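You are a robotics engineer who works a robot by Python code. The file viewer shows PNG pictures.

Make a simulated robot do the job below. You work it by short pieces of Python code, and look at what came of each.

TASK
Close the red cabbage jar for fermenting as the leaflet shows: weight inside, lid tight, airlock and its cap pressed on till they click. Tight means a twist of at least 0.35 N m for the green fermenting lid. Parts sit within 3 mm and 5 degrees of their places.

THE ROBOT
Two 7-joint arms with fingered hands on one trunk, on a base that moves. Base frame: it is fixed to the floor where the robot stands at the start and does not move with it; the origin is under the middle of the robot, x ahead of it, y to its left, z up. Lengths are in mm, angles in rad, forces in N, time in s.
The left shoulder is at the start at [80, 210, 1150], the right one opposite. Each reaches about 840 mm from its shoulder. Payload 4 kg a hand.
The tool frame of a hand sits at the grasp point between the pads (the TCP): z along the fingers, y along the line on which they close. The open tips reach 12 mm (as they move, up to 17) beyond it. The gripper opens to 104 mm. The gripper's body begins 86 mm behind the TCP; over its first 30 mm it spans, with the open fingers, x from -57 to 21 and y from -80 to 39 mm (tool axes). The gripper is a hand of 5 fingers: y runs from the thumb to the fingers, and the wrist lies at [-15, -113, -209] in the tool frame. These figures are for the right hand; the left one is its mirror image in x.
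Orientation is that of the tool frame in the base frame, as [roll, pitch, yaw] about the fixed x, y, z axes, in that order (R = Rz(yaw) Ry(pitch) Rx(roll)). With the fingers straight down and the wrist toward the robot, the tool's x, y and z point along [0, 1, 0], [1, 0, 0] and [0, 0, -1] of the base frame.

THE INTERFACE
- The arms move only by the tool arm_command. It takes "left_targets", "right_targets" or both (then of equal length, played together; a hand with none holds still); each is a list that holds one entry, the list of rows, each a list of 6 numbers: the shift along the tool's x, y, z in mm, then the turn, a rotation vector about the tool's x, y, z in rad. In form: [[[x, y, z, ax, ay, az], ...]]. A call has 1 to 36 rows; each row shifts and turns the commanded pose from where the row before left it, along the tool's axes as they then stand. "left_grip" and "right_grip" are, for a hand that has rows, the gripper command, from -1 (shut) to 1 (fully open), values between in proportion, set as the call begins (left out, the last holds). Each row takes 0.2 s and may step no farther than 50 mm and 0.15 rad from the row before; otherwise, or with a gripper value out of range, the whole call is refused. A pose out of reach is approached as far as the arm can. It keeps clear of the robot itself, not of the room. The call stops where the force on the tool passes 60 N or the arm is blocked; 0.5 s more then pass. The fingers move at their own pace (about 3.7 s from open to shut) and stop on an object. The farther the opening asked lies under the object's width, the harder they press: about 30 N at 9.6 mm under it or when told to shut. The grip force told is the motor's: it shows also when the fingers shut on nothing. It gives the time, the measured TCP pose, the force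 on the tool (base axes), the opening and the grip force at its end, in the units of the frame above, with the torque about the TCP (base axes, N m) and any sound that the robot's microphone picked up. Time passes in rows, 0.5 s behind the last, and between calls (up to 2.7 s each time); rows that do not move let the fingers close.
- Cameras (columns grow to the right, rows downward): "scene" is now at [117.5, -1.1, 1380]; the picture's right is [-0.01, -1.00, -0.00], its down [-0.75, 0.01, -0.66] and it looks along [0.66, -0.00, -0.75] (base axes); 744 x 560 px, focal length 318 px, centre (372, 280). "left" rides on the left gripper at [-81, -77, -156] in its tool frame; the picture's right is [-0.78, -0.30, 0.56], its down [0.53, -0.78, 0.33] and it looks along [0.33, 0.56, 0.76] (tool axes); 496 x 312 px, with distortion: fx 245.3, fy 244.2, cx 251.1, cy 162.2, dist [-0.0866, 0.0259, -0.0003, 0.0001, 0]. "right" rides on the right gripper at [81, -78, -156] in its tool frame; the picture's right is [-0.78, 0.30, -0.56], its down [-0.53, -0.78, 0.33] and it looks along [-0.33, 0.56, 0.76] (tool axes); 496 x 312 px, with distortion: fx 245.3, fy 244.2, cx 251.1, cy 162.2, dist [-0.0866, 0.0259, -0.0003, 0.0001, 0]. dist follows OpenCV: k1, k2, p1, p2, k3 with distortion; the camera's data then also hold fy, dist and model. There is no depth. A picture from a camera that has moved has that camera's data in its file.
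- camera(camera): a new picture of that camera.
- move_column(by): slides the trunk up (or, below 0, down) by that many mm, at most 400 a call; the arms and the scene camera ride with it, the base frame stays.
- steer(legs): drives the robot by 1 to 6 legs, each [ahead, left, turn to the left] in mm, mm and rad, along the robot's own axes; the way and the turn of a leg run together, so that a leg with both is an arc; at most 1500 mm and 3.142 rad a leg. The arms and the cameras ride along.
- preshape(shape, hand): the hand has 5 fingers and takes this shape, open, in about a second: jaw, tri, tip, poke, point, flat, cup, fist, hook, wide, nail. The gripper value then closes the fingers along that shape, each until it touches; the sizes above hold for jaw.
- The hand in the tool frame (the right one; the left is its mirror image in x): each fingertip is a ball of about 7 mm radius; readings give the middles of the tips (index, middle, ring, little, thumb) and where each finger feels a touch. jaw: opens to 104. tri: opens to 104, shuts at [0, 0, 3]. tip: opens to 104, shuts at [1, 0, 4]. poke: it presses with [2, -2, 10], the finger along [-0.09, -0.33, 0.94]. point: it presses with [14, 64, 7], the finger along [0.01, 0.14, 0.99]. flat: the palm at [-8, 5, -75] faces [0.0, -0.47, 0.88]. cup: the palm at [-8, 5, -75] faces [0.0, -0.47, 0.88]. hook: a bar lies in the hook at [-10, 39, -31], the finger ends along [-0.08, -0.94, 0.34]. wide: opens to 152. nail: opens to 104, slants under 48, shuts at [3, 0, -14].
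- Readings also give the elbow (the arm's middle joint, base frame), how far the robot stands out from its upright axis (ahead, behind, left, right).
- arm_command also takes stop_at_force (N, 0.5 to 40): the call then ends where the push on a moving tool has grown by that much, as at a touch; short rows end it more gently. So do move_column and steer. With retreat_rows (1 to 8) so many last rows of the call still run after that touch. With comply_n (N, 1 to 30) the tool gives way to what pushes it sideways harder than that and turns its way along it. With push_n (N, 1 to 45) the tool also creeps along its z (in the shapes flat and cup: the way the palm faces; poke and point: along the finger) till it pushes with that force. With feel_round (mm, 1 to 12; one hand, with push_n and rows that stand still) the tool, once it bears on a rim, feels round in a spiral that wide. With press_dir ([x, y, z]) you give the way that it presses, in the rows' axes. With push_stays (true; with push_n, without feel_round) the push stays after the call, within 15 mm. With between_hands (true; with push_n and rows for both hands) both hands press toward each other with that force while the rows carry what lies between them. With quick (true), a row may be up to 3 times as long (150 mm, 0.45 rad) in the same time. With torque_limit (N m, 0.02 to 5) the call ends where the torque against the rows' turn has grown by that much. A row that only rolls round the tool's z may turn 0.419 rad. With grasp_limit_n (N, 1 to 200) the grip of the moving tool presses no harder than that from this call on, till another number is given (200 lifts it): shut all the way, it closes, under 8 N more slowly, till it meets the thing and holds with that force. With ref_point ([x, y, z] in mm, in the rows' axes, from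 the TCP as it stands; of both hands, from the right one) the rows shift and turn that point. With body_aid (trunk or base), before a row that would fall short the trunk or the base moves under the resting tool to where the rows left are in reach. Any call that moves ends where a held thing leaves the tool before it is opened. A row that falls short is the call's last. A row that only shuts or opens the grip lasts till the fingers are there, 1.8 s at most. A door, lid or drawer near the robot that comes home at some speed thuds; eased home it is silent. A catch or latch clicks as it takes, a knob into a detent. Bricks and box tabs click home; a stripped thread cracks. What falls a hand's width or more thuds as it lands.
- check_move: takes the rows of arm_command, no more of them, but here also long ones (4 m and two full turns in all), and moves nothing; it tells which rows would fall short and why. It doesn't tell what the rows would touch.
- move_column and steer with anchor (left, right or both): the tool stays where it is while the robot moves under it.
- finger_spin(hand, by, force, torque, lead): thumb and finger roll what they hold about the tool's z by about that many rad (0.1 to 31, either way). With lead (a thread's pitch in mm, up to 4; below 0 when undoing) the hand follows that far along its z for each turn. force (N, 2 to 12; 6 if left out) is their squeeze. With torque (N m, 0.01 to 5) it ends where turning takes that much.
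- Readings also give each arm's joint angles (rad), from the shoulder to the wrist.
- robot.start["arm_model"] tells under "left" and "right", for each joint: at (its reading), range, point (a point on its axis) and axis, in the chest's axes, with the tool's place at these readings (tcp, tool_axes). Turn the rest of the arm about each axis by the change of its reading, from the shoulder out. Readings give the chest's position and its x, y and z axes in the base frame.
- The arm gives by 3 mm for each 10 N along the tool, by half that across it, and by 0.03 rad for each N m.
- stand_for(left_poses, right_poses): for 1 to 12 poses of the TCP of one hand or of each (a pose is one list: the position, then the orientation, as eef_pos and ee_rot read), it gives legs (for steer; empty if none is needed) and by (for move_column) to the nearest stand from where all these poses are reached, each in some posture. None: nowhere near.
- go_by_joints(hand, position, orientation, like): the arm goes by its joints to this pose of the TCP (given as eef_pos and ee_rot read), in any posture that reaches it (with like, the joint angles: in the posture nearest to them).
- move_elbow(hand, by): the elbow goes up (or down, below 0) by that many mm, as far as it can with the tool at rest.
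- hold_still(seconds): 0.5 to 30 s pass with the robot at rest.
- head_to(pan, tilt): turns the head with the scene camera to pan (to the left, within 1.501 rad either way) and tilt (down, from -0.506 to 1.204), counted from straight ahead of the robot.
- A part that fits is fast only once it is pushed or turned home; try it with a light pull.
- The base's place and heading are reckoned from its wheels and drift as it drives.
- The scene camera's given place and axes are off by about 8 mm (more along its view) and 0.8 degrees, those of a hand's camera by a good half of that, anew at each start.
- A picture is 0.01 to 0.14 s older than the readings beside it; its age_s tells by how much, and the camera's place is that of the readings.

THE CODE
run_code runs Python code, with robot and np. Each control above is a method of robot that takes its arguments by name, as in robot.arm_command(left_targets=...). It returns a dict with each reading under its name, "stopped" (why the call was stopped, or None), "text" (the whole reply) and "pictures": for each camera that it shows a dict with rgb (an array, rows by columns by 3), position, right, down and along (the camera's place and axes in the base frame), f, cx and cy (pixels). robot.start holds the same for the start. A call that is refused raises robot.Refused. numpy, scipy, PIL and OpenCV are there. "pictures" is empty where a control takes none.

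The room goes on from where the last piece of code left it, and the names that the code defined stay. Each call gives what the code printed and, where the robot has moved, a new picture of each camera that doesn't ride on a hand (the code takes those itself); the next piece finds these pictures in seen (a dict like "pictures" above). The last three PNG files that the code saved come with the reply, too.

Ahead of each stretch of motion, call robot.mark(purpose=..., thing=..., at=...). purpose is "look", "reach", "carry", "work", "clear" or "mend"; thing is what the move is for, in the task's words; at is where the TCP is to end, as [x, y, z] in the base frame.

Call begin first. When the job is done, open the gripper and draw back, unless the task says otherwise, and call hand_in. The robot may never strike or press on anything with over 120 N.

Request:
begin()

```text
The code runs in /workdir/runs/start0.
t: 0.0
left_eef_pos: [392.7, 263.7, 1170.0]
left_ee_rot: [-3.139, 0.002, 1.569]
left_ft_force: [0.0, -0.1, -0.3]
left_torque: [0.01, -0.02, -0.03]
left_opening: 103.7
left_finger_force: 0.3
left_shape: jaw
left_fingertips: [[-5.8, 58.5, 3.0], [10.9, 59.0, 3.1], [27.5, 59.7, -0.3], [43.5, 55.8, -19.1], [-0.1, -58.6, 1.7]]
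left_joint angles: [1.086, 1.688, -0.593, 1.922, 1.524, -2.012, 0.764]
left_elbow: [210.3, 481.3, 1167.3]
right_eef_pos: [389.5, -413.4, 1179.0]
right_ee_rot: [-3.141, 0.0, 1.572]
right_ft_force: [-0.1, 0.4, -0.8]
right_torque: [-0.02, -0.01, -0.02]
right_opening: 103.6
right_finger_force: 0.2
right_shape: jaw
right_fingertips: [[6.1, 58.6, 3.2], [-10.8, 58.2, 4.2], [-28.0, 59.6, 0.5], [-42.9, 56.6, -18.3], [0.4, -59.1, 1.9]]
right_joint angles: [1.381, 1.592, -0.567, 1.651, 1.497, -1.943, 0.213]
right_elbow: [123.7, -507.5, 1139.7]
trunk travel left (down, up): [-525.0, 315.0]
robot x, y, heading: [-1.4, 2.5, -0.002]
stands out: [469.0, 270.0, 555.0, 567.0]
chest position: [2.1, -0.4, 1149.3]
chest axes: [[1.0, 0.0, -0.0019], [0.0, 1.0, 0.0003], [0.0019, -0.0003, 1.0]]
head pan, tilt: [-0.007, 0.853]
at 0 s; pictures: scene
```

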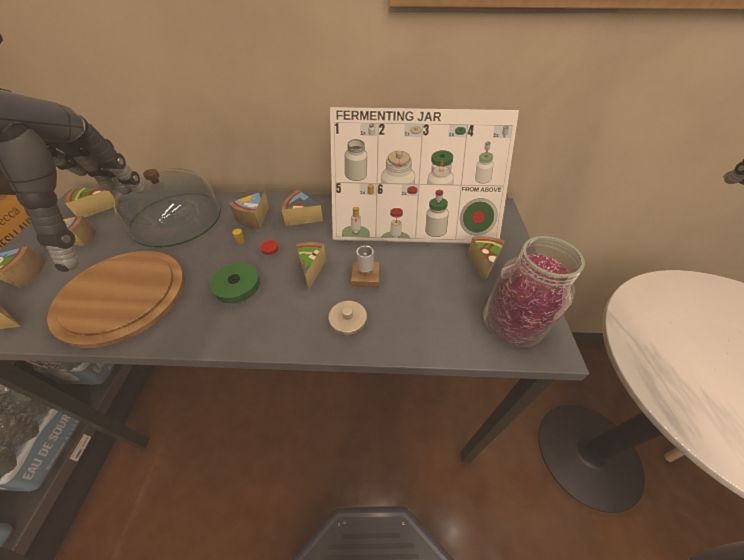

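```python
from PIL import Image
import cv2
print(robot.start.keys())
p=robot.start['pictures']['scene']
print({k:v for k,v in p.items() if k!='rgb'})
im=Image.fromarray(p['rgb'])
im.crop((320,95,530,255)).resize((1470,1120),Image.LANCZOS).save('a.png')
im.crop((190,190,610,370)).resize((1680,720),Image.LANCZOS).save('b.png')
print(robot.start['arm_model'])
```

```text
dict_keys(['stopped', 'text', 't', 'left_eef_pos', 'left_ee_rot', 'left_ft_force', 'left_torque', 'left_opening', 'left_finger_force', 'left_shape', 'left_fingertips', 'left_joint angles', 'left_elbow', 'right_eef_pos', 'right_ee_rot', 'right_ft_force', 'right_torque', 'right_opening', 'right_finger_force', 'right_shape', 'right_fingertips', 'right_joint angles', 'right_elbow', 'trunk travel left (down, up)', 'robot x, y, heading', 'stands out', 'chest position', 'chest axes', 'head pan, tilt', 'pictures', 'arm_model'])
{'position': array([ 1.175e+02, -1.100e+00,  1.380e+03]), 'right': array([-7.3e-03, -1.0e+00, -3.0e-04]), 'down': array([-0.7544,  0.0057, -0.6564]), 'along': array([ 0.6564, -0.0046, -0.7544]), 'f': 318.1, 'cx': 372.0, 'cy': 280.0, 'age_s': 0.043}
{'left': {'at': [1.08612, 1.68686, -0.59411, 1.92091, 1.52437, -2.01167, 0.76498], 'range': [[-1.8675, 1.8675], [-1.15192, 2.16421], [-2.56563, 2.56563], [0.03491, 2.56563], [-2.86234, 2.86234], [-2.00713, 2.00713], [-3.00197, 3.00197]], 'point': [[77.7, 210.4, 70.2], [77.8, 210.4, 0.2], [119.5, 289.5, 10.7], [207.6, 481.0, 18.6], [221.1, 406.7, 81.3], [274.8, 279.0, 231.0], [317.0, 279.0, 175.2]], 'axis': [[-0.0019, 0.0003, 1.0], [0.8848, -0.4659, 0.0018], [-0.4625, -0.8789, -0.1164], [0.7645, -0.3289, -0.5544], [-0.2631, 0.6259, -0.7341], [-0.5523, -0.7217, -0.4173], [-0.6031, 0.0003, 0.7977]], 'slides': [False, False, False, False, False, False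, False], 'tcp': [388.6, 264.0, 22.0], 'tool_axes': [[-0.0001, 1.0, -0.0004], [1.0, 0.0001, 0.0016], [0.0016, -0.0004, -1.0]]}, 'right': {'at': [1.38108, 1.59226, -0.56723, 1.65056, 1.49819, -1.94308, 0.2131], 'range': [[-1.8675, 1.8675], [-1.15192, 2.16421], [-2.56563, 2.56563], [0.03491, 2.56563], [-2.86234, 2.86234], [-2.00713, 2.00713], [-3.00197, 3.00197]], 'point': [[77.7, -209.6, 70.3], [77.8, -209.6, 0.3], [94.8, -298.0, 2.3], [124.0, -506.6, -9.9], [167.9, -468.2, 68.9], [271.1, -428.0, 240.2], [313.4, -428.0, 184.4]], 'axis': [[0.0019, -0.0003, -1.0], [-0.982, -0.1887, -0.0018], [0.1886, -0.9818, 0.0222], [-0.8315, -0.1476, 0.5356], [0.5059, 0.1974, 0.8397], [0.1687, -0.9773, 0.1281], [0.6041, -0.0002, -0.7969]], 'slides': [False, False, False, False, False, False, False], 'tcp': [385.2, -413.0, 31.3], 'tool_axes': [[-0.0001, 1.0, -0.0003], [1.0, 0.0001, 0.0028], [0.0028, -0.0003, -1.0]]}}
at 0 s; pictures: a.png, b.png
```

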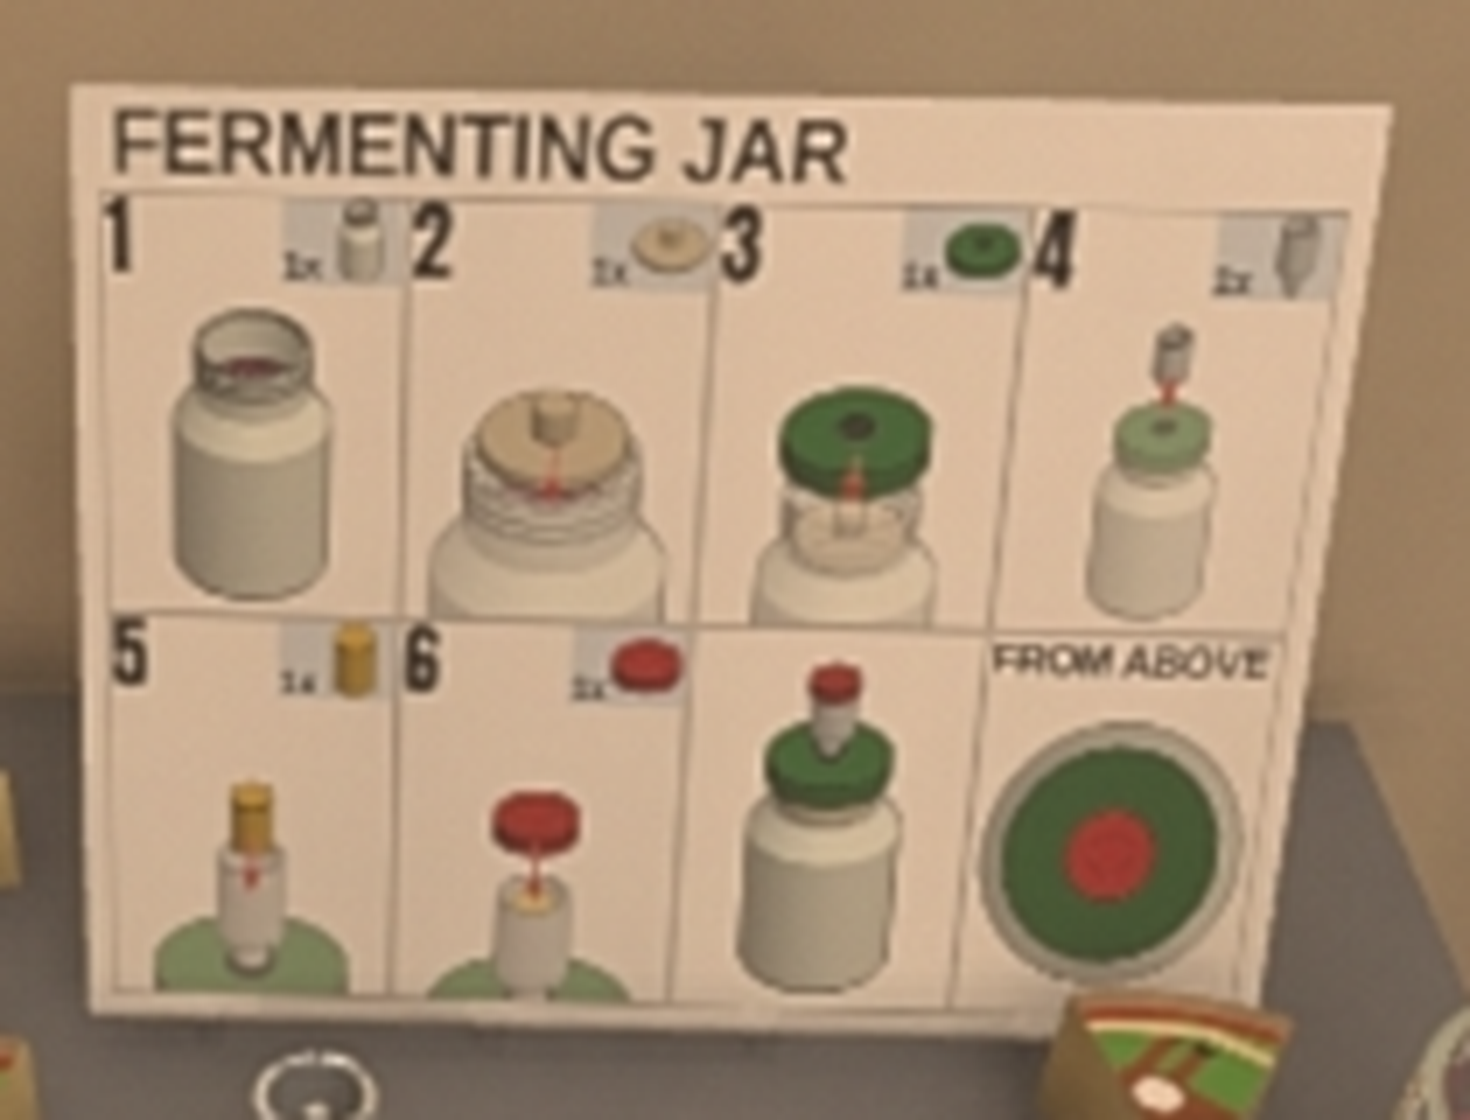

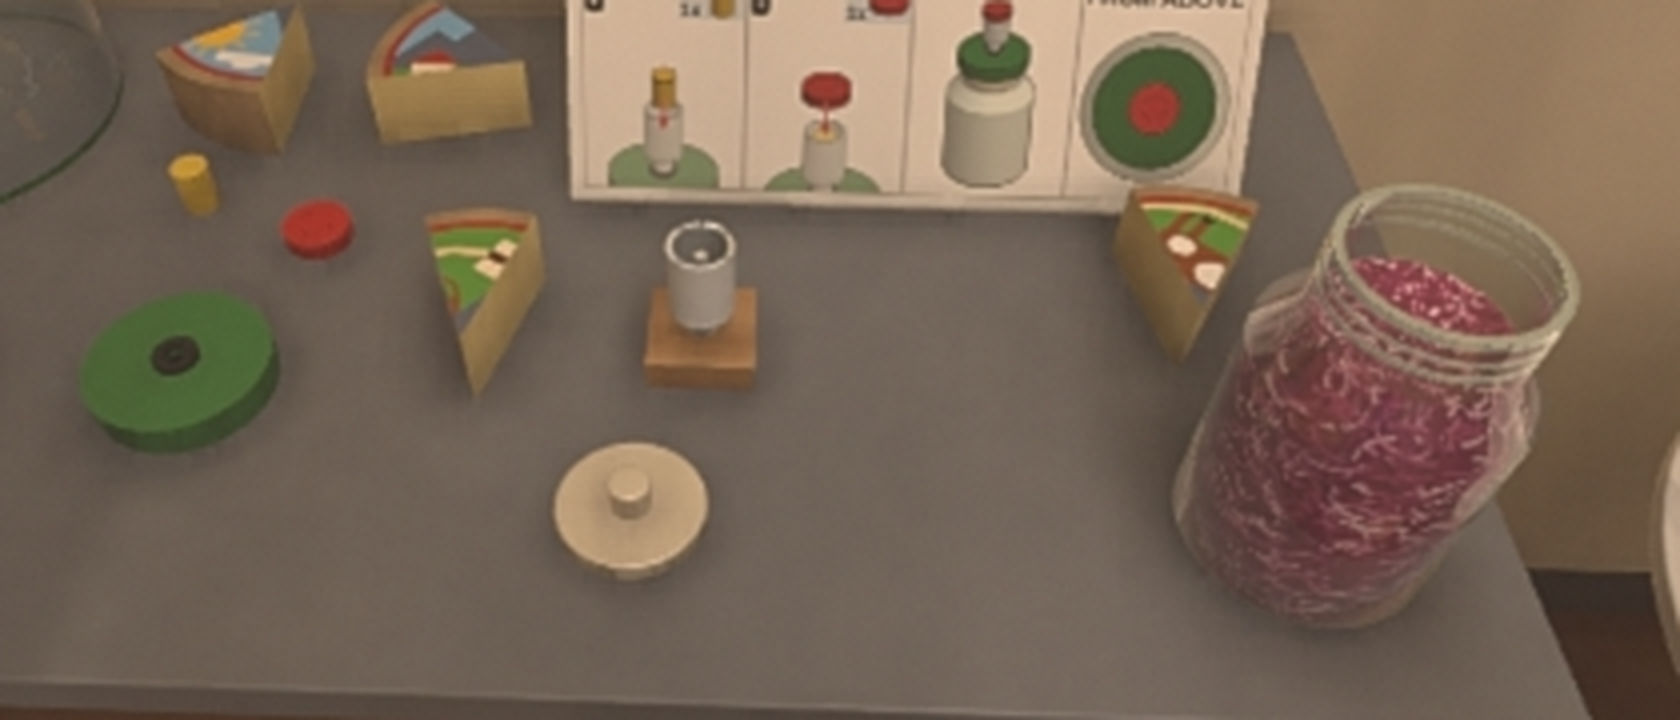

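```python
P0={}
for c in ['scene','left','right']:
    r=robot.camera(camera=c)
    P0[c]=r['pictures'][c]
    print(c,{k:v for k,v in P0[c].items() if k!='rgb'})
    im=Image.fromarray(P0[c]['rgb'])
    im.resize((im.width*(2 if c=='scene' else 3),im.height*(2 if c=='scene' else 3)),Image.LANCZOS).save(c+'.png')
print(r['text'])
```

```text
scene {'position': array([ 1.175e+02, -1.100e+00,  1.380e+03]), 'right': array([-7.3e-03, -1.0e+00, -3.0e-04]), 'down': array([-0.7544,  0.0057, -0.6564]), 'along': array([ 0.6564, -0.0046, -0.7544]), 'f': 318.1, 'cx': 372.0, 'cy': 280.0, 'age_s': 0.043}
left {'position': array([ 317.2,  182.1, 1325. ]), 'right': array([-0.2977, -0.7753, -0.557 ]), 'down': array([-0.7767,  0.5359, -0.331 ]), 'along': array([ 0.5551,  0.3341, -0.7618]), 'f': 245.3, 'cx': 251.1, 'cy': 162.2, 'fy': 244.2, 'dist': array([-0.0866,  0.0259, -0.0003,  0.0001,  0.    ]), 'model': 'radial', 'age_s': 0.049}
right {'position': array([ 313. , -333.1, 1334.5]), 'right': array([ 0.2963, -0.7757,  0.5573]), 'down': array([-0.7773, -0.5349, -0.3313]), 'along': array([ 0.555 , -0.3351, -0.7614]), 'f': 245.3, 'cx': 251.1, 'cy': 162.2, 'fy': 244.2, 'dist': array([-0.0866,  0.0259, -0.0003,  0.0001,  0.    ]), 'model': 'radial', 'age_s': 0.045}
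taken
at 0 s; pictures: scene.png, left.png, right.png
```

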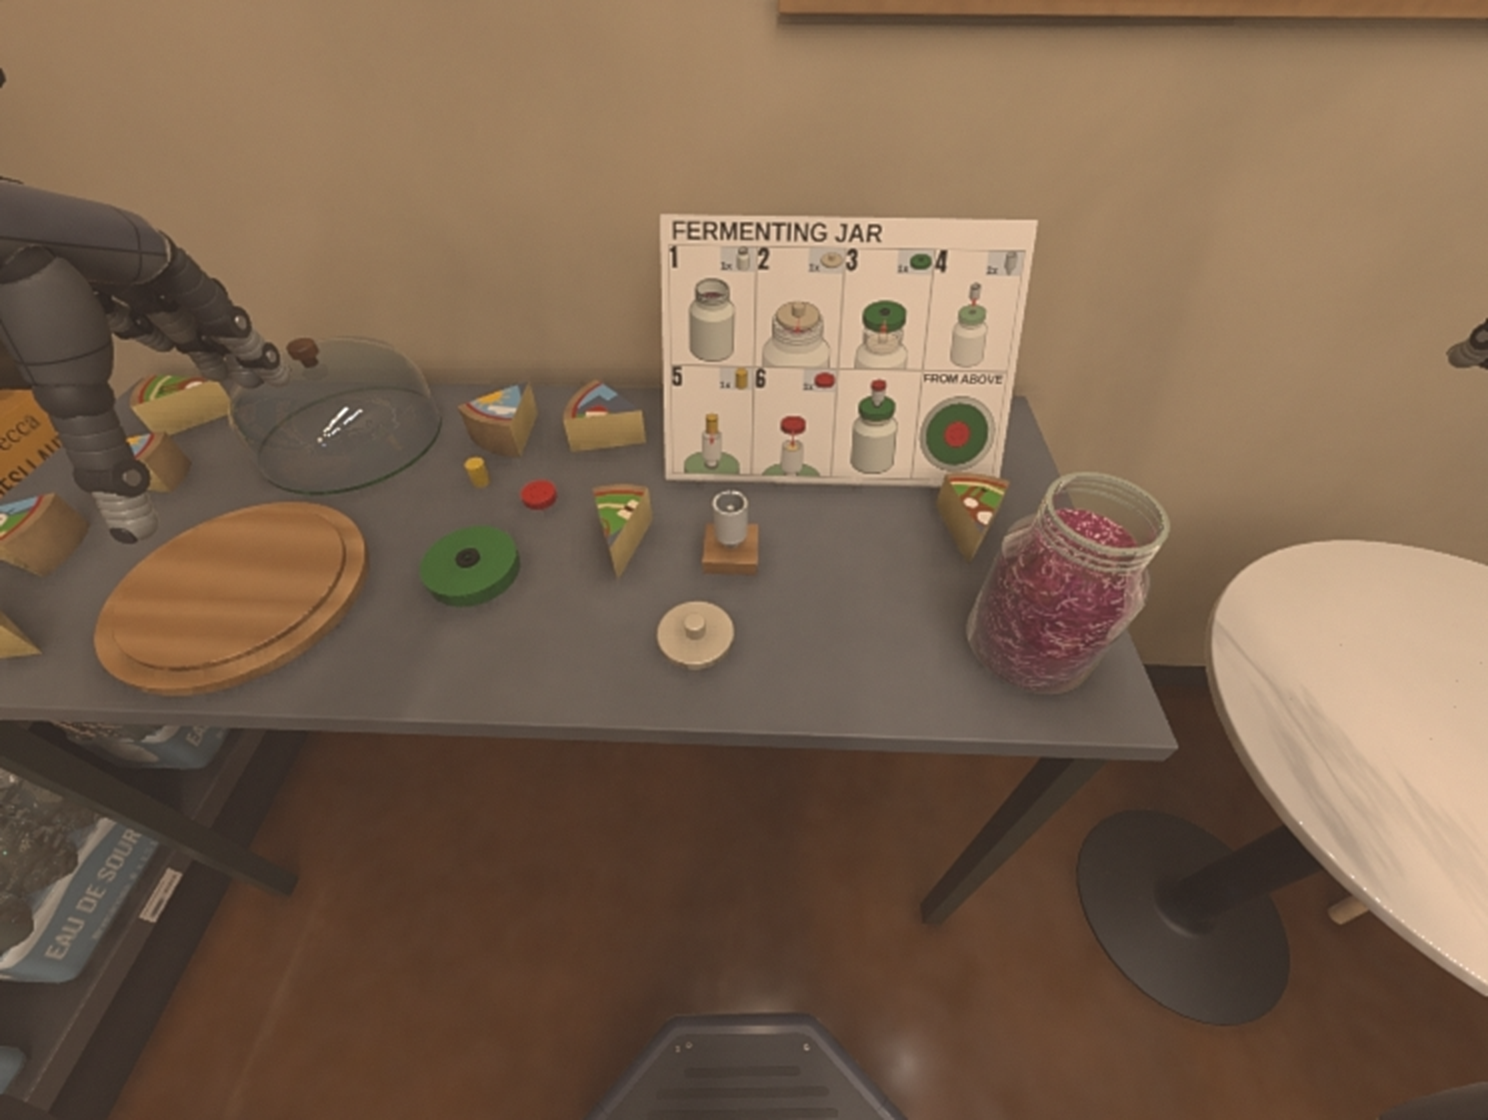

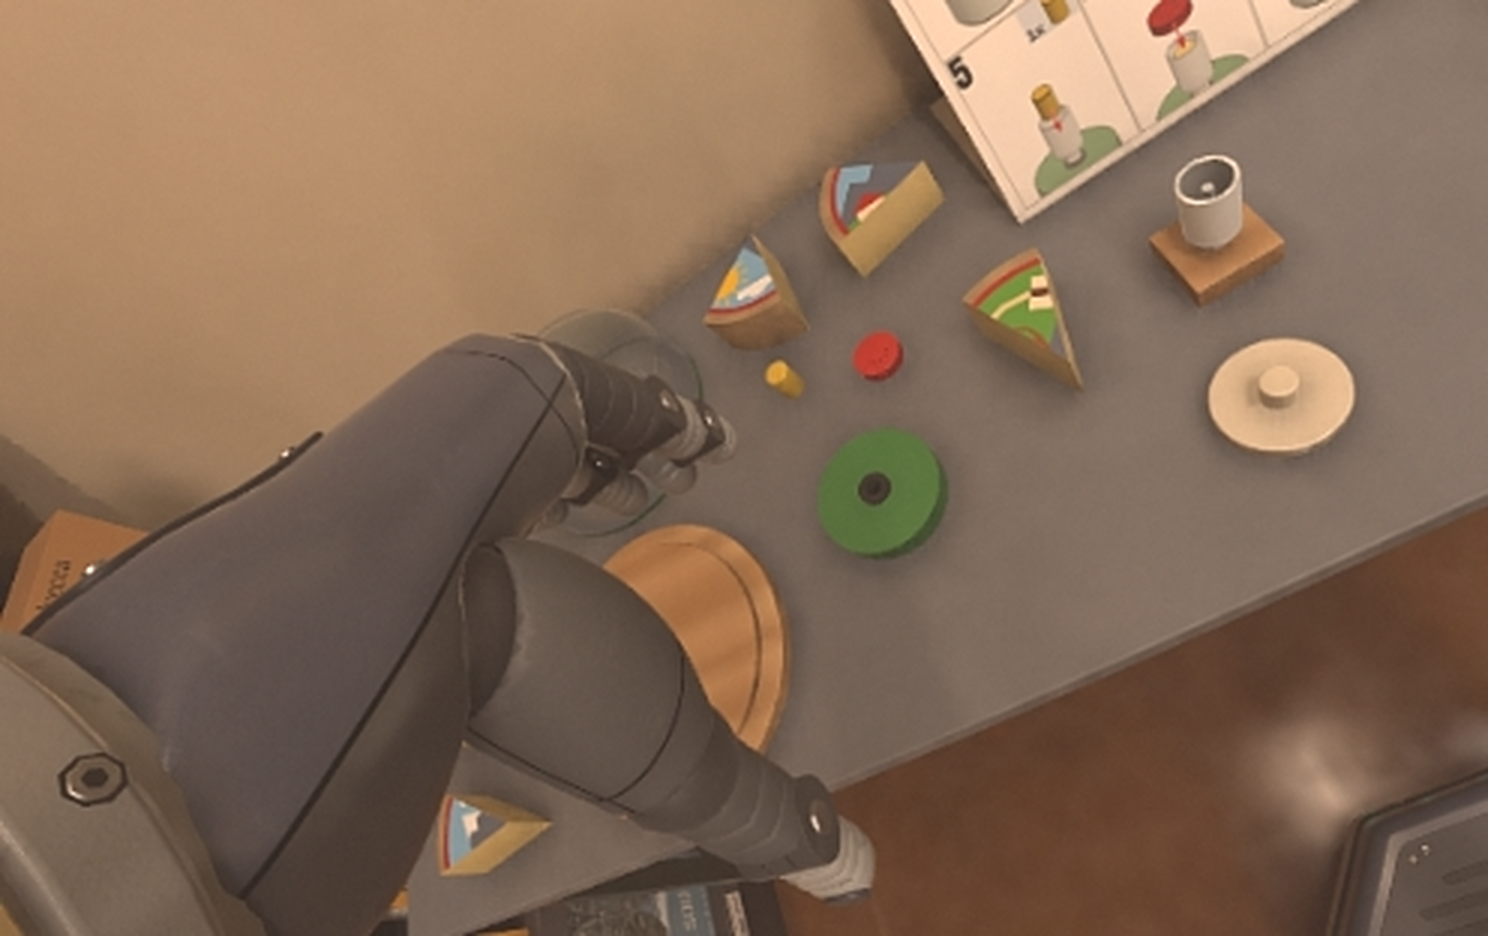

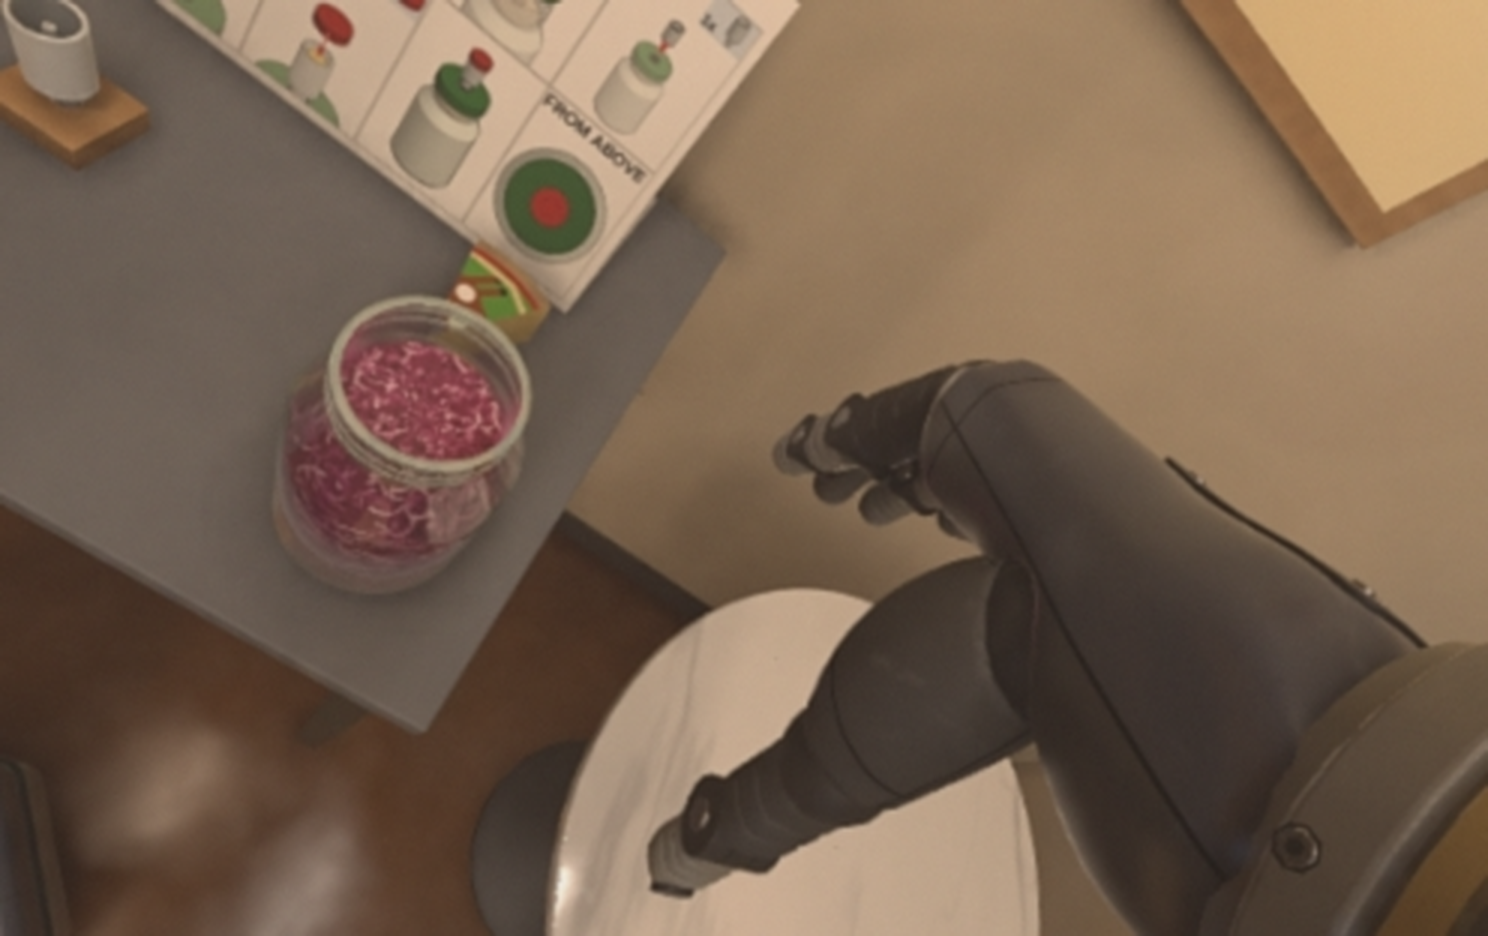

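```python
from scipy.spatial.transform import Rotation as Rot
from scipy.optimize import least_squares
from PIL import ImageDraw
np.set_printoptions(precision=3,suppress=True,linewidth=150)
def Kof(p): return np.array([[p['f'],0,p['cx']],[0,p.get('fy',p['f']),p['cy']],[0,0,1.]])
def Dof(p): return np.array(p.get('dist',np.zeros(5)),float)
def Rc(p):
    M=np.array([p['right'],p['down'],p['along']],float).T
    U,S,Vt=np.linalg.svd(M); return U@Vt
def ray(p,uv):
    n=cv2.undistortPointsIter(np.array([[uv]],float),Kof(p),Dof(p),None,None,(3,50,1e-9))[0,0]
    d=Rc(p)@np.array([n[0],n[1],1.]); return np.array(p['position'],float),d/np.linalg.norm(d)
def proj(p,X):
    X=np.atleast_2d(np.array(X,float)); c=(X-p['position'])@Rc(p)
    x=c[:,0]/c[:,2]; y=c[:,1]/c[:,2]; k1,k2,p1,p2,k3=Dof(p); r2=x*x+y*y
    s=1+k1*r2+k2*r2**2+k3*r2**3
    xd=x*s+2*p1*x*y+p2*(r2+2*x*x); yd=y*s+p1*(r2+2*y*y)+2*p2*x*y
    K=Kof(p); return np.c_[K[0,0]*xd+K[0,2],K[1,1]*yd+K[1,2]]
def onz(p,uv,z):
    o,d=ray(p,uv); return o+d*(z-o[2])/d[2]
def tri(obs):
    A=np.zeros((3,3));b=np.zeros(3);L=[]
    for p,uv in obs:
        o,d=ray(p,uv);M=np.eye(3)-np.outer(d,d);A+=M;b+=M@o;L.append((o,M))
    X=np.linalg.solve(A,b); return X,[round(float(np.linalg.norm(M@(X-o))),1) for o,M in L]
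def zoom(p,box,s,name,pts=None,grid=10,curves=None,gain=1.0):
    x0,y0,x1,y1=[int(v) for v in box]
    a=np.clip(p['rgb'].astype(float)*gain,0,255).astype(np.uint8)
    im=Image.fromarray(a).crop((x0,y0,x1,y1)).resize(((x1-x0)*s,(y1-y0)*s),Image.BICUBIC)
    d=ImageDraw.Draw(im)
    f=lambda u,v:((u-x0+.5)*s,(v-y0+.5)*s)
    if grid:
        for u in range((x0//grid+1)*grid,x1,grid):
            X=f(u,0)[0]; d.line([X,0,X,8],fill='yellow'); d.text((X+2,8),str(u),fill='yellow')
            for v in range((y0//grid+1)*grid,y1,grid):
                Y=f(0,v)[1]; d.point([(X,Y),(X+1,Y),(X,Y+1),(X-1,Y),(X,Y-1)],fill='cyan')
        for v in range((y0//grid+1)*grid,y1,grid):
            Y=f(0,v)[1]; d.line([0,Y,8,Y],fill='yellow'); d.text((10,Y-5),str(v),fill='yellow')
    if pts is not None:
        for u,v in pts:
            X,Y=f(u,v); d.ellipse([X-2,Y-2,X+2,Y+2],outline='red')
    if curves is not None:
        for c in curves:
            for u,v in c:
                X,Y=f(u,v); d.ellipse([X-.8,Y-.8,X+.8,Y+.8],fill='blue')
    im.save(name)
S,L,Rr=P0['scene'],P0['left'],P0['right']
s2=lambda u,v:((u+.5)/2-.5,(v+.5)/2-.5)
s3=lambda u,v:((u+.5)/3-.5,(v+.5)/3-.5)
print('leaf BL',tri([(S,s2(666,481)),(L,s3(1021,222))]))
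print('tab FR',tri([(S,s2(1177,745)),(Rr,s3(424,727))]))
print('tab BR',tri([(S,s2(1026,398)),(Rr,s3(726,254))]))
print('knob',tri([(S,s2(694,622)),(L,s3(1278,380))]))
print('grommet',tri([(S,s2(467,557)),(L,s3(874,487))]))
print('cap',tri([(S,s2(538,492)),(L,s3(877,353))]))
print('float',tri([(S,s2(474,463)),(L,s3(778,372))]))
print('airlock',tri([(S,s2(730,501)),(L,s3(1207,179))]))
print('jar',tri([(S,s2(1105,514)),(Rr,s3(427,384))]))
zoom(S,(320,235,400,345),10,'a.png')
zoom(L,(370,40,470,160),9,'b.png')
zoom(S,(470,225,600,385),7,'c.png')
```

```text
leaf BL (array([745.798,  94.954, 823.748]), [4.9, 4.9])
tab FR (array([ 381.262, -407.925,  813.856]), [5.1, 5.1])
tab BR (array([ 932.545, -435.478,  810.585]), [3.4, 3.4])
knob (array([508.435,  46.055, 839.614]), [5.0, 5.0])
grommet (array([595.794, 302.311, 846.592]), [6.9, 6.9])
cap (array([706.1  , 248.57 , 842.056]), [5.2, 5.2])
float (array([728.386, 324.504, 870.664]), [5.6, 5.6])
airlock (array([620.967,  10.188, 902.594]), [2.0, 2.0])
jar (array([ 491.684, -302.113, 1007.902]), [1.3, 1.3])
at 0 s; pictures: a.png, b.png, c.png
```

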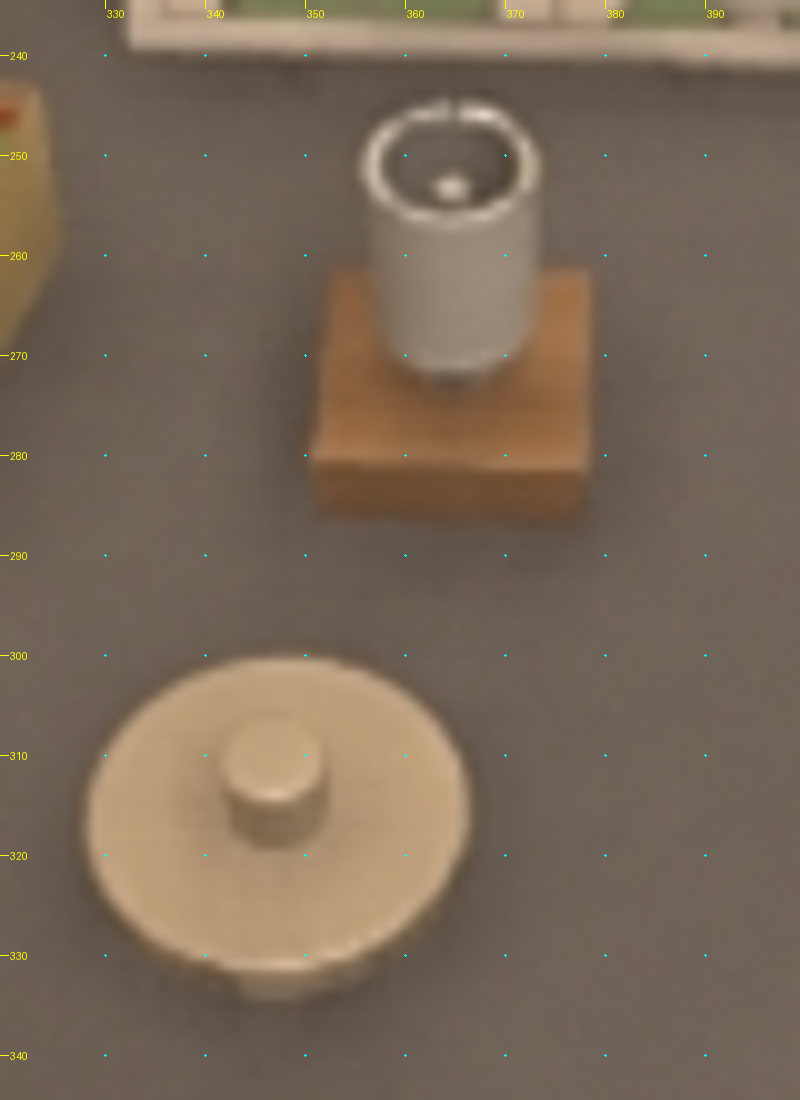

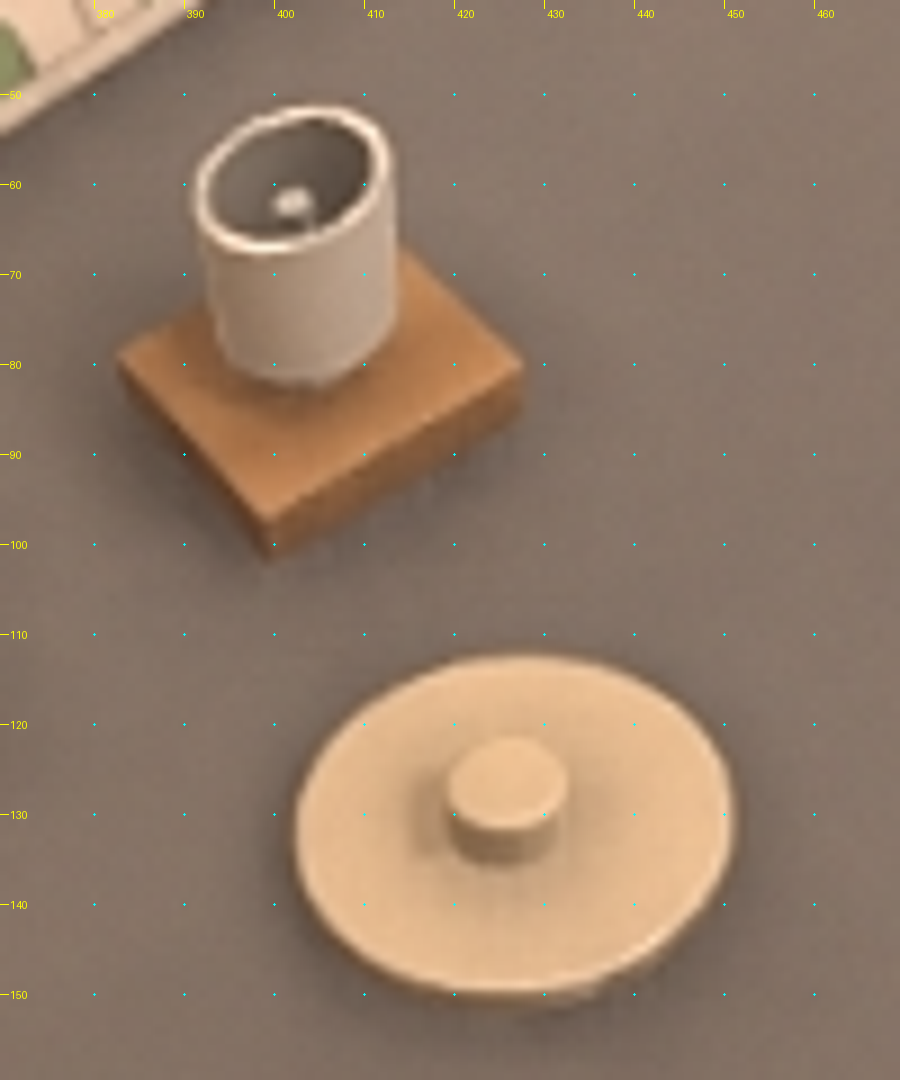

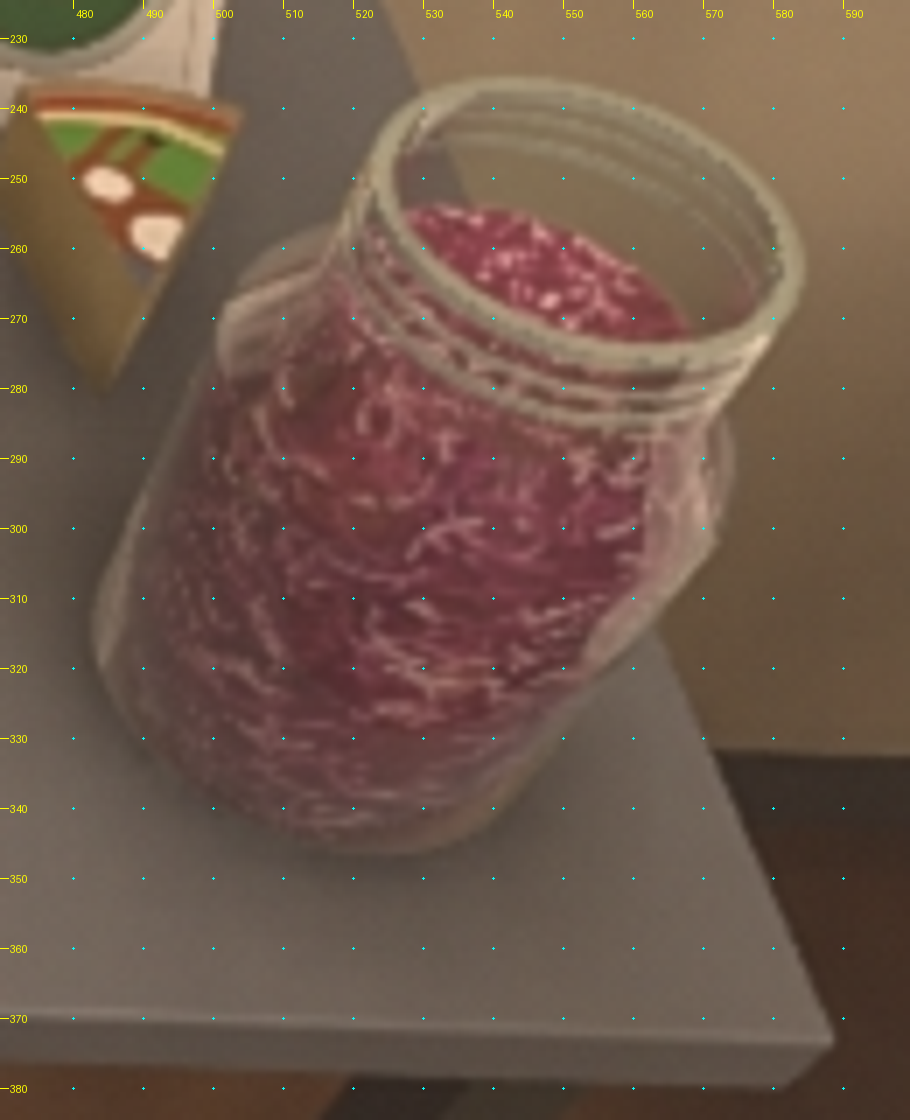

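```python
zoom(S,(200,180,345,310),9,'a.png')
zoom(L,(225,45,370,195),8,'b.png')
zoom(Rr,(0,0,275,255),5,'c.png')
```

```text
at 0 s; pictures: a.png, b.png, c.png
```

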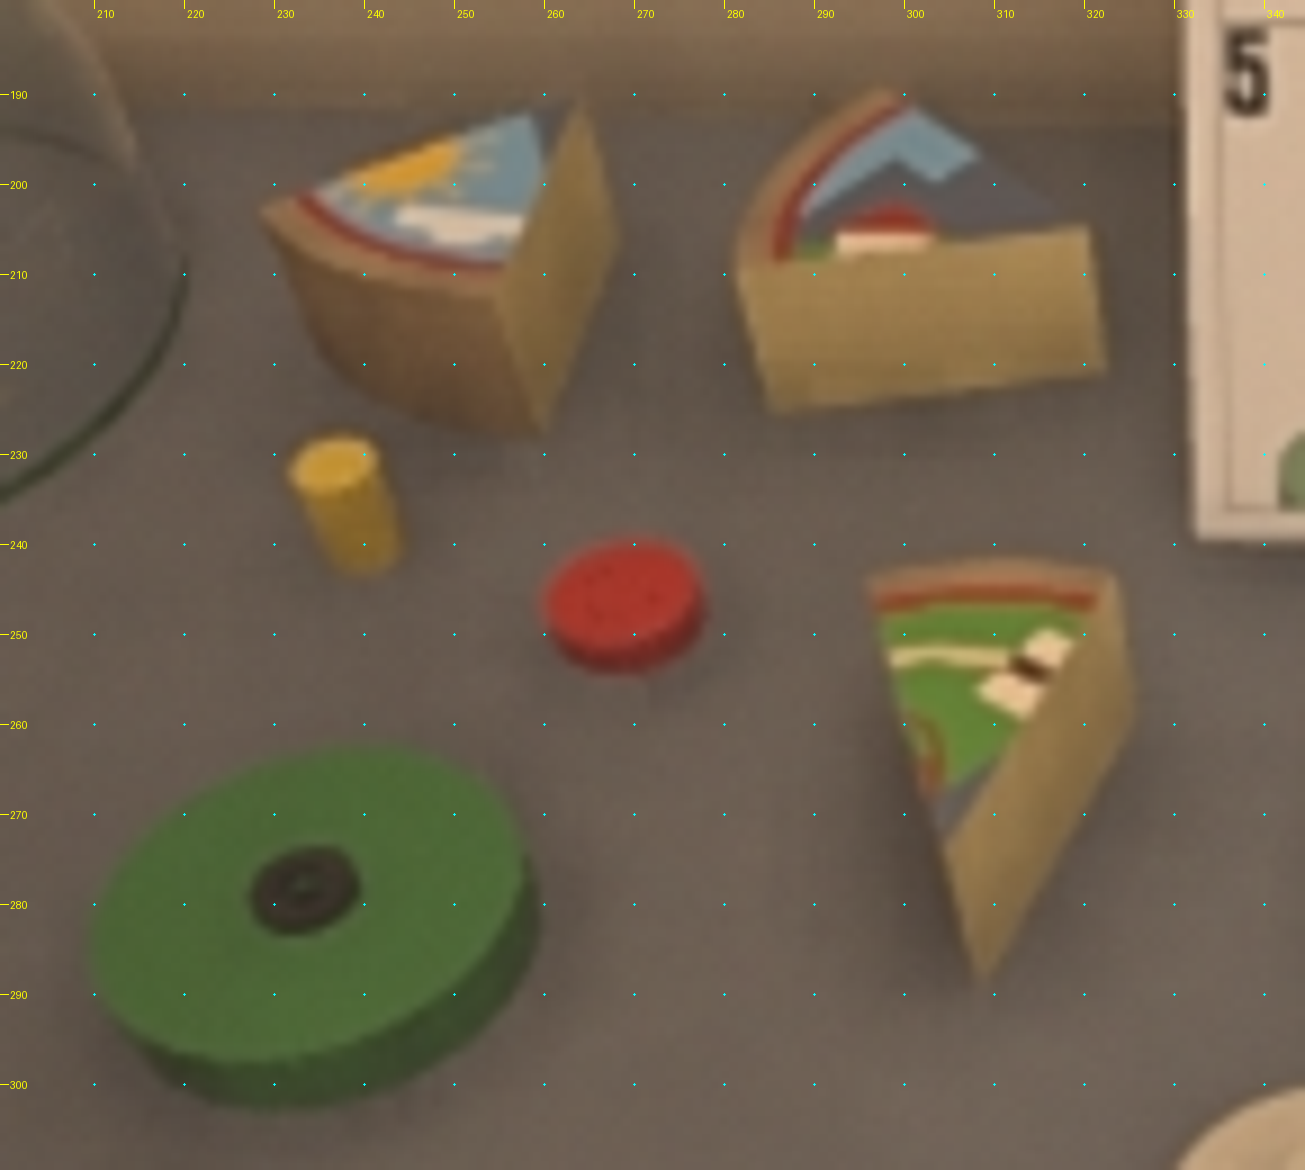

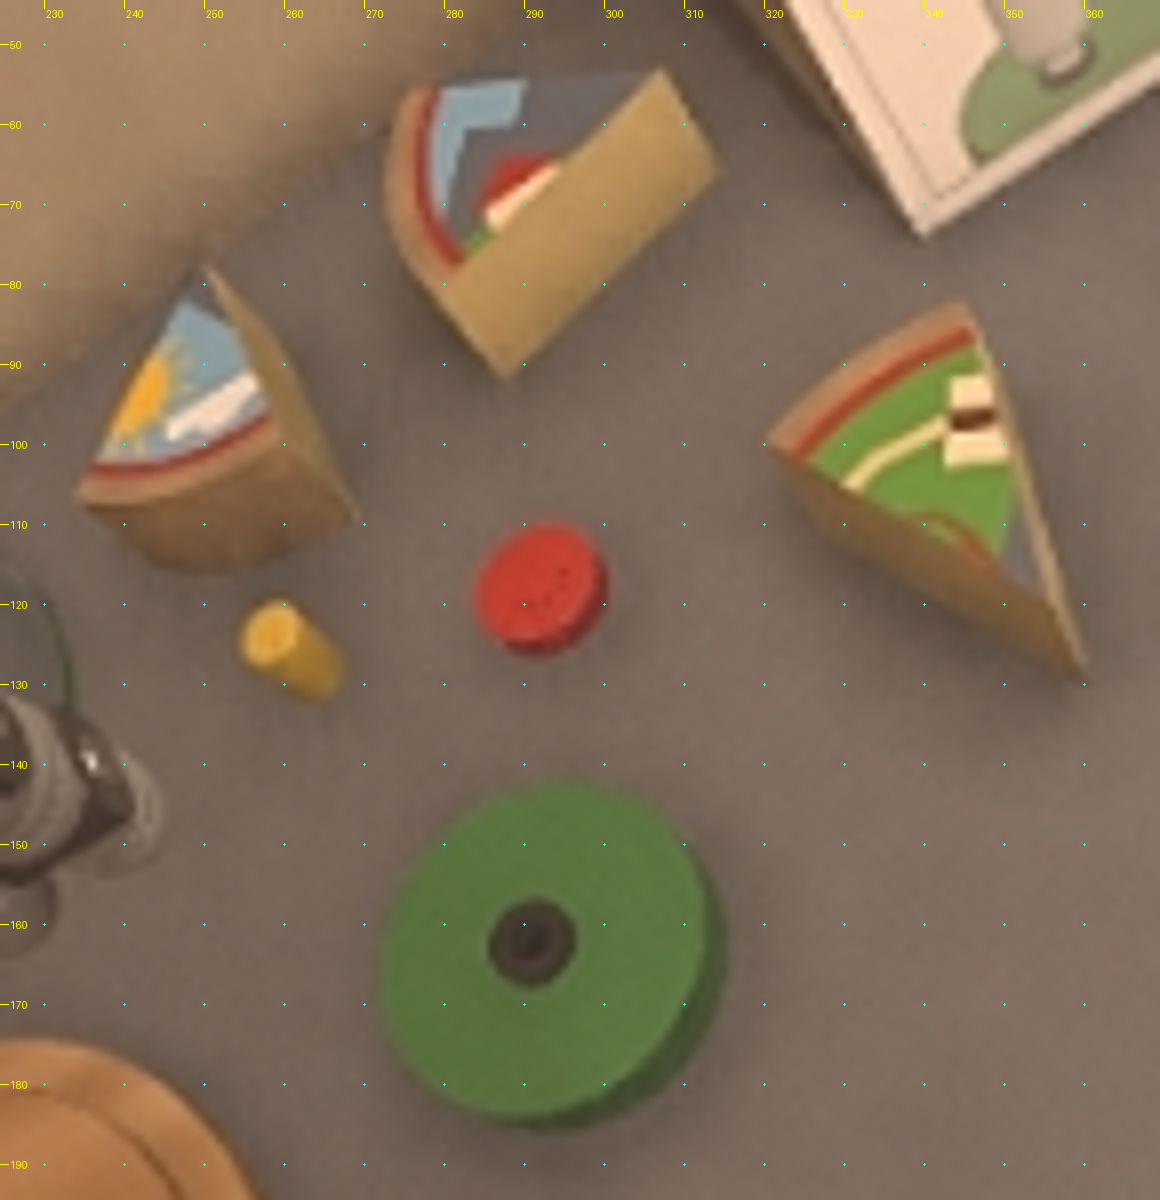

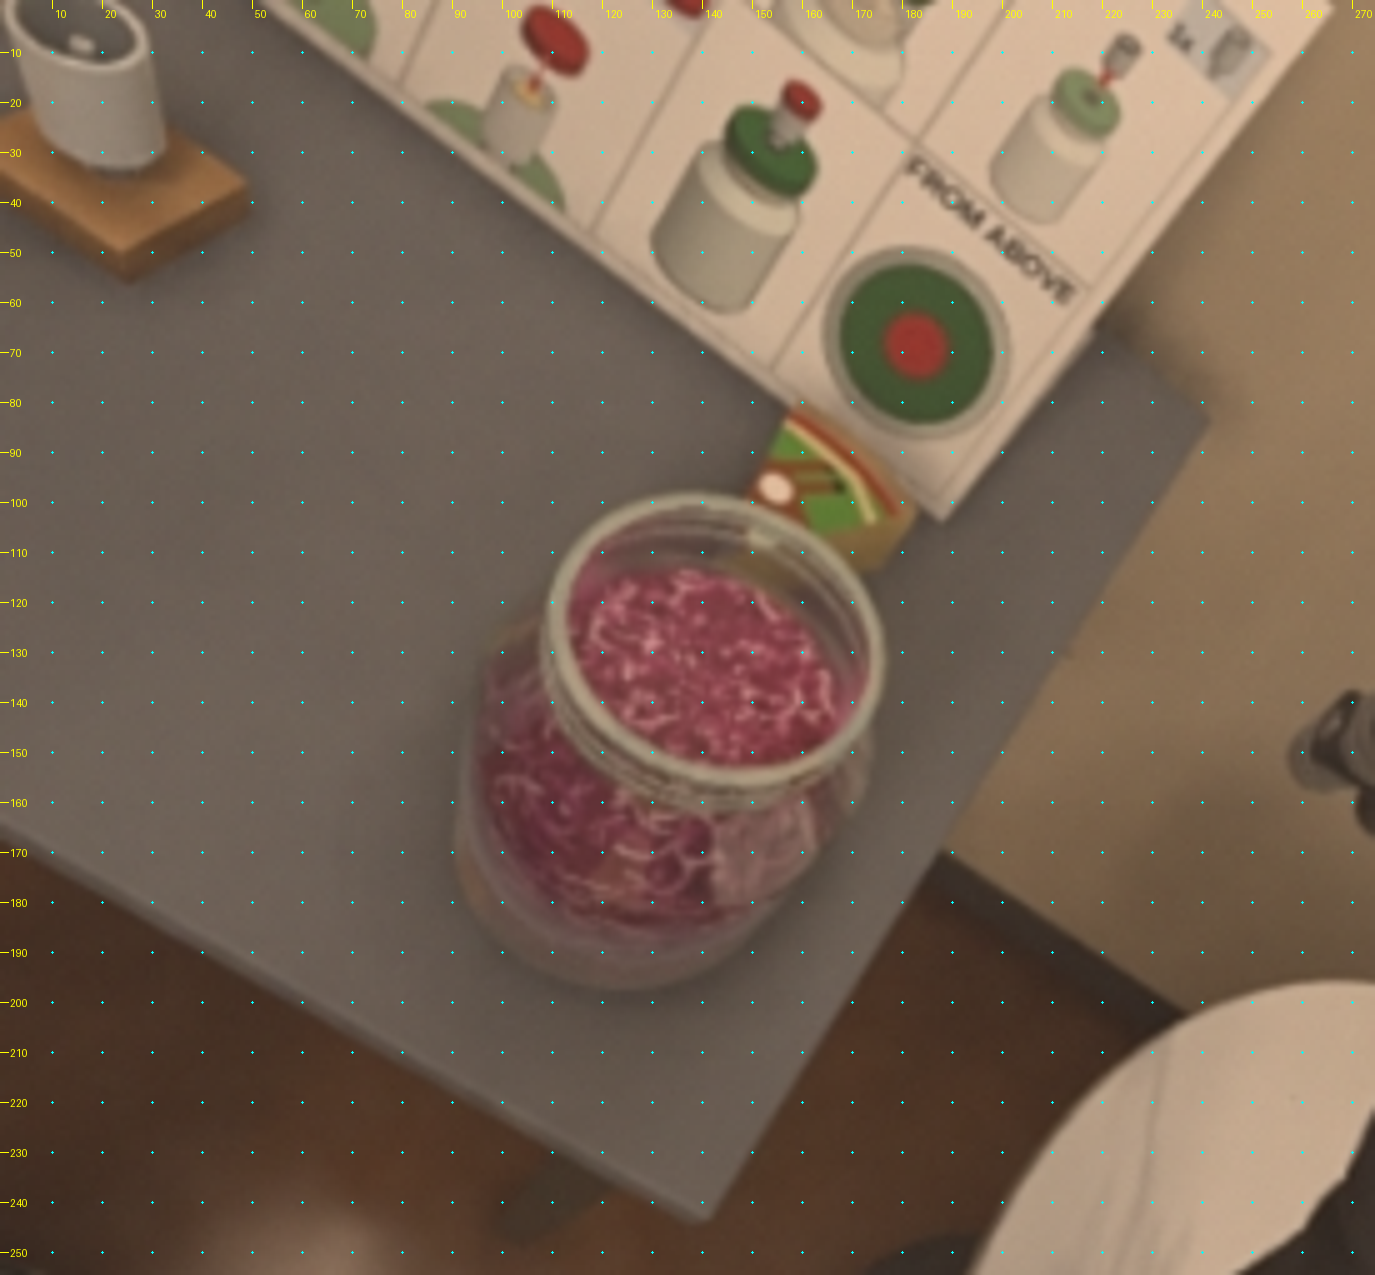

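```python
st=robot.start
def Rm(rpy): return Rot.from_euler('xyz',rpy).as_matrix()
def tips(r,h): return np.array(r[h+'_fingertips'])@Rm(r[h+'_ee_rot']).T+np.array(r[h+'_eef_pos'])
def ballc(p,X,rad=7):
    d=X-p['position'];d/=np.linalg.norm(d);a=np.cross(d,[0,0,1.]);a/=np.linalg.norm(a);b=np.cross(d,a)
    t=np.linspace(0,2*np.pi,30)[:,None]; return proj(p,X+rad*(np.cos(t)*a+np.sin(t)*b))
def hcat(names,out):
    ims=[Image.open(n) for n in names];W=sum(i.width for i in ims);H=max(i.height for i in ims)
    o=Image.new('RGB',(W,H));x=0
    for i in ims:o.paste(i,(x,0));x+=i.width
    o.save(out)
tl,tr=tips(st,'left'),tips(st,'right')
zoom(S,(30,150,160,290),6,'/tmp/1.png',curves=[ballc(S,x) for x in tl])
zoom(S,(704,150,744,210),10,'/tmp/2.png',curves=[ballc(S,x) for x in tr])
hcat(['/tmp/1.png','/tmp/2.png'],'a.png')
zoom(L,(170,120,310,310),5,'/tmp/1.png',curves=[ballc(L,x) for x in tl])
zoom(Rr,(200,120,340,310),5,'/tmp/2.png',curves=[ballc(Rr,x) for x in tr],gain=1.3)
hcat(['/tmp/1.png','/tmp/2.png'],'b.png')
zoom(S,(325,100,535,260),7,'c.png')
```

```text
at 0 s; pictures: 2.png, b.png, c.png
```

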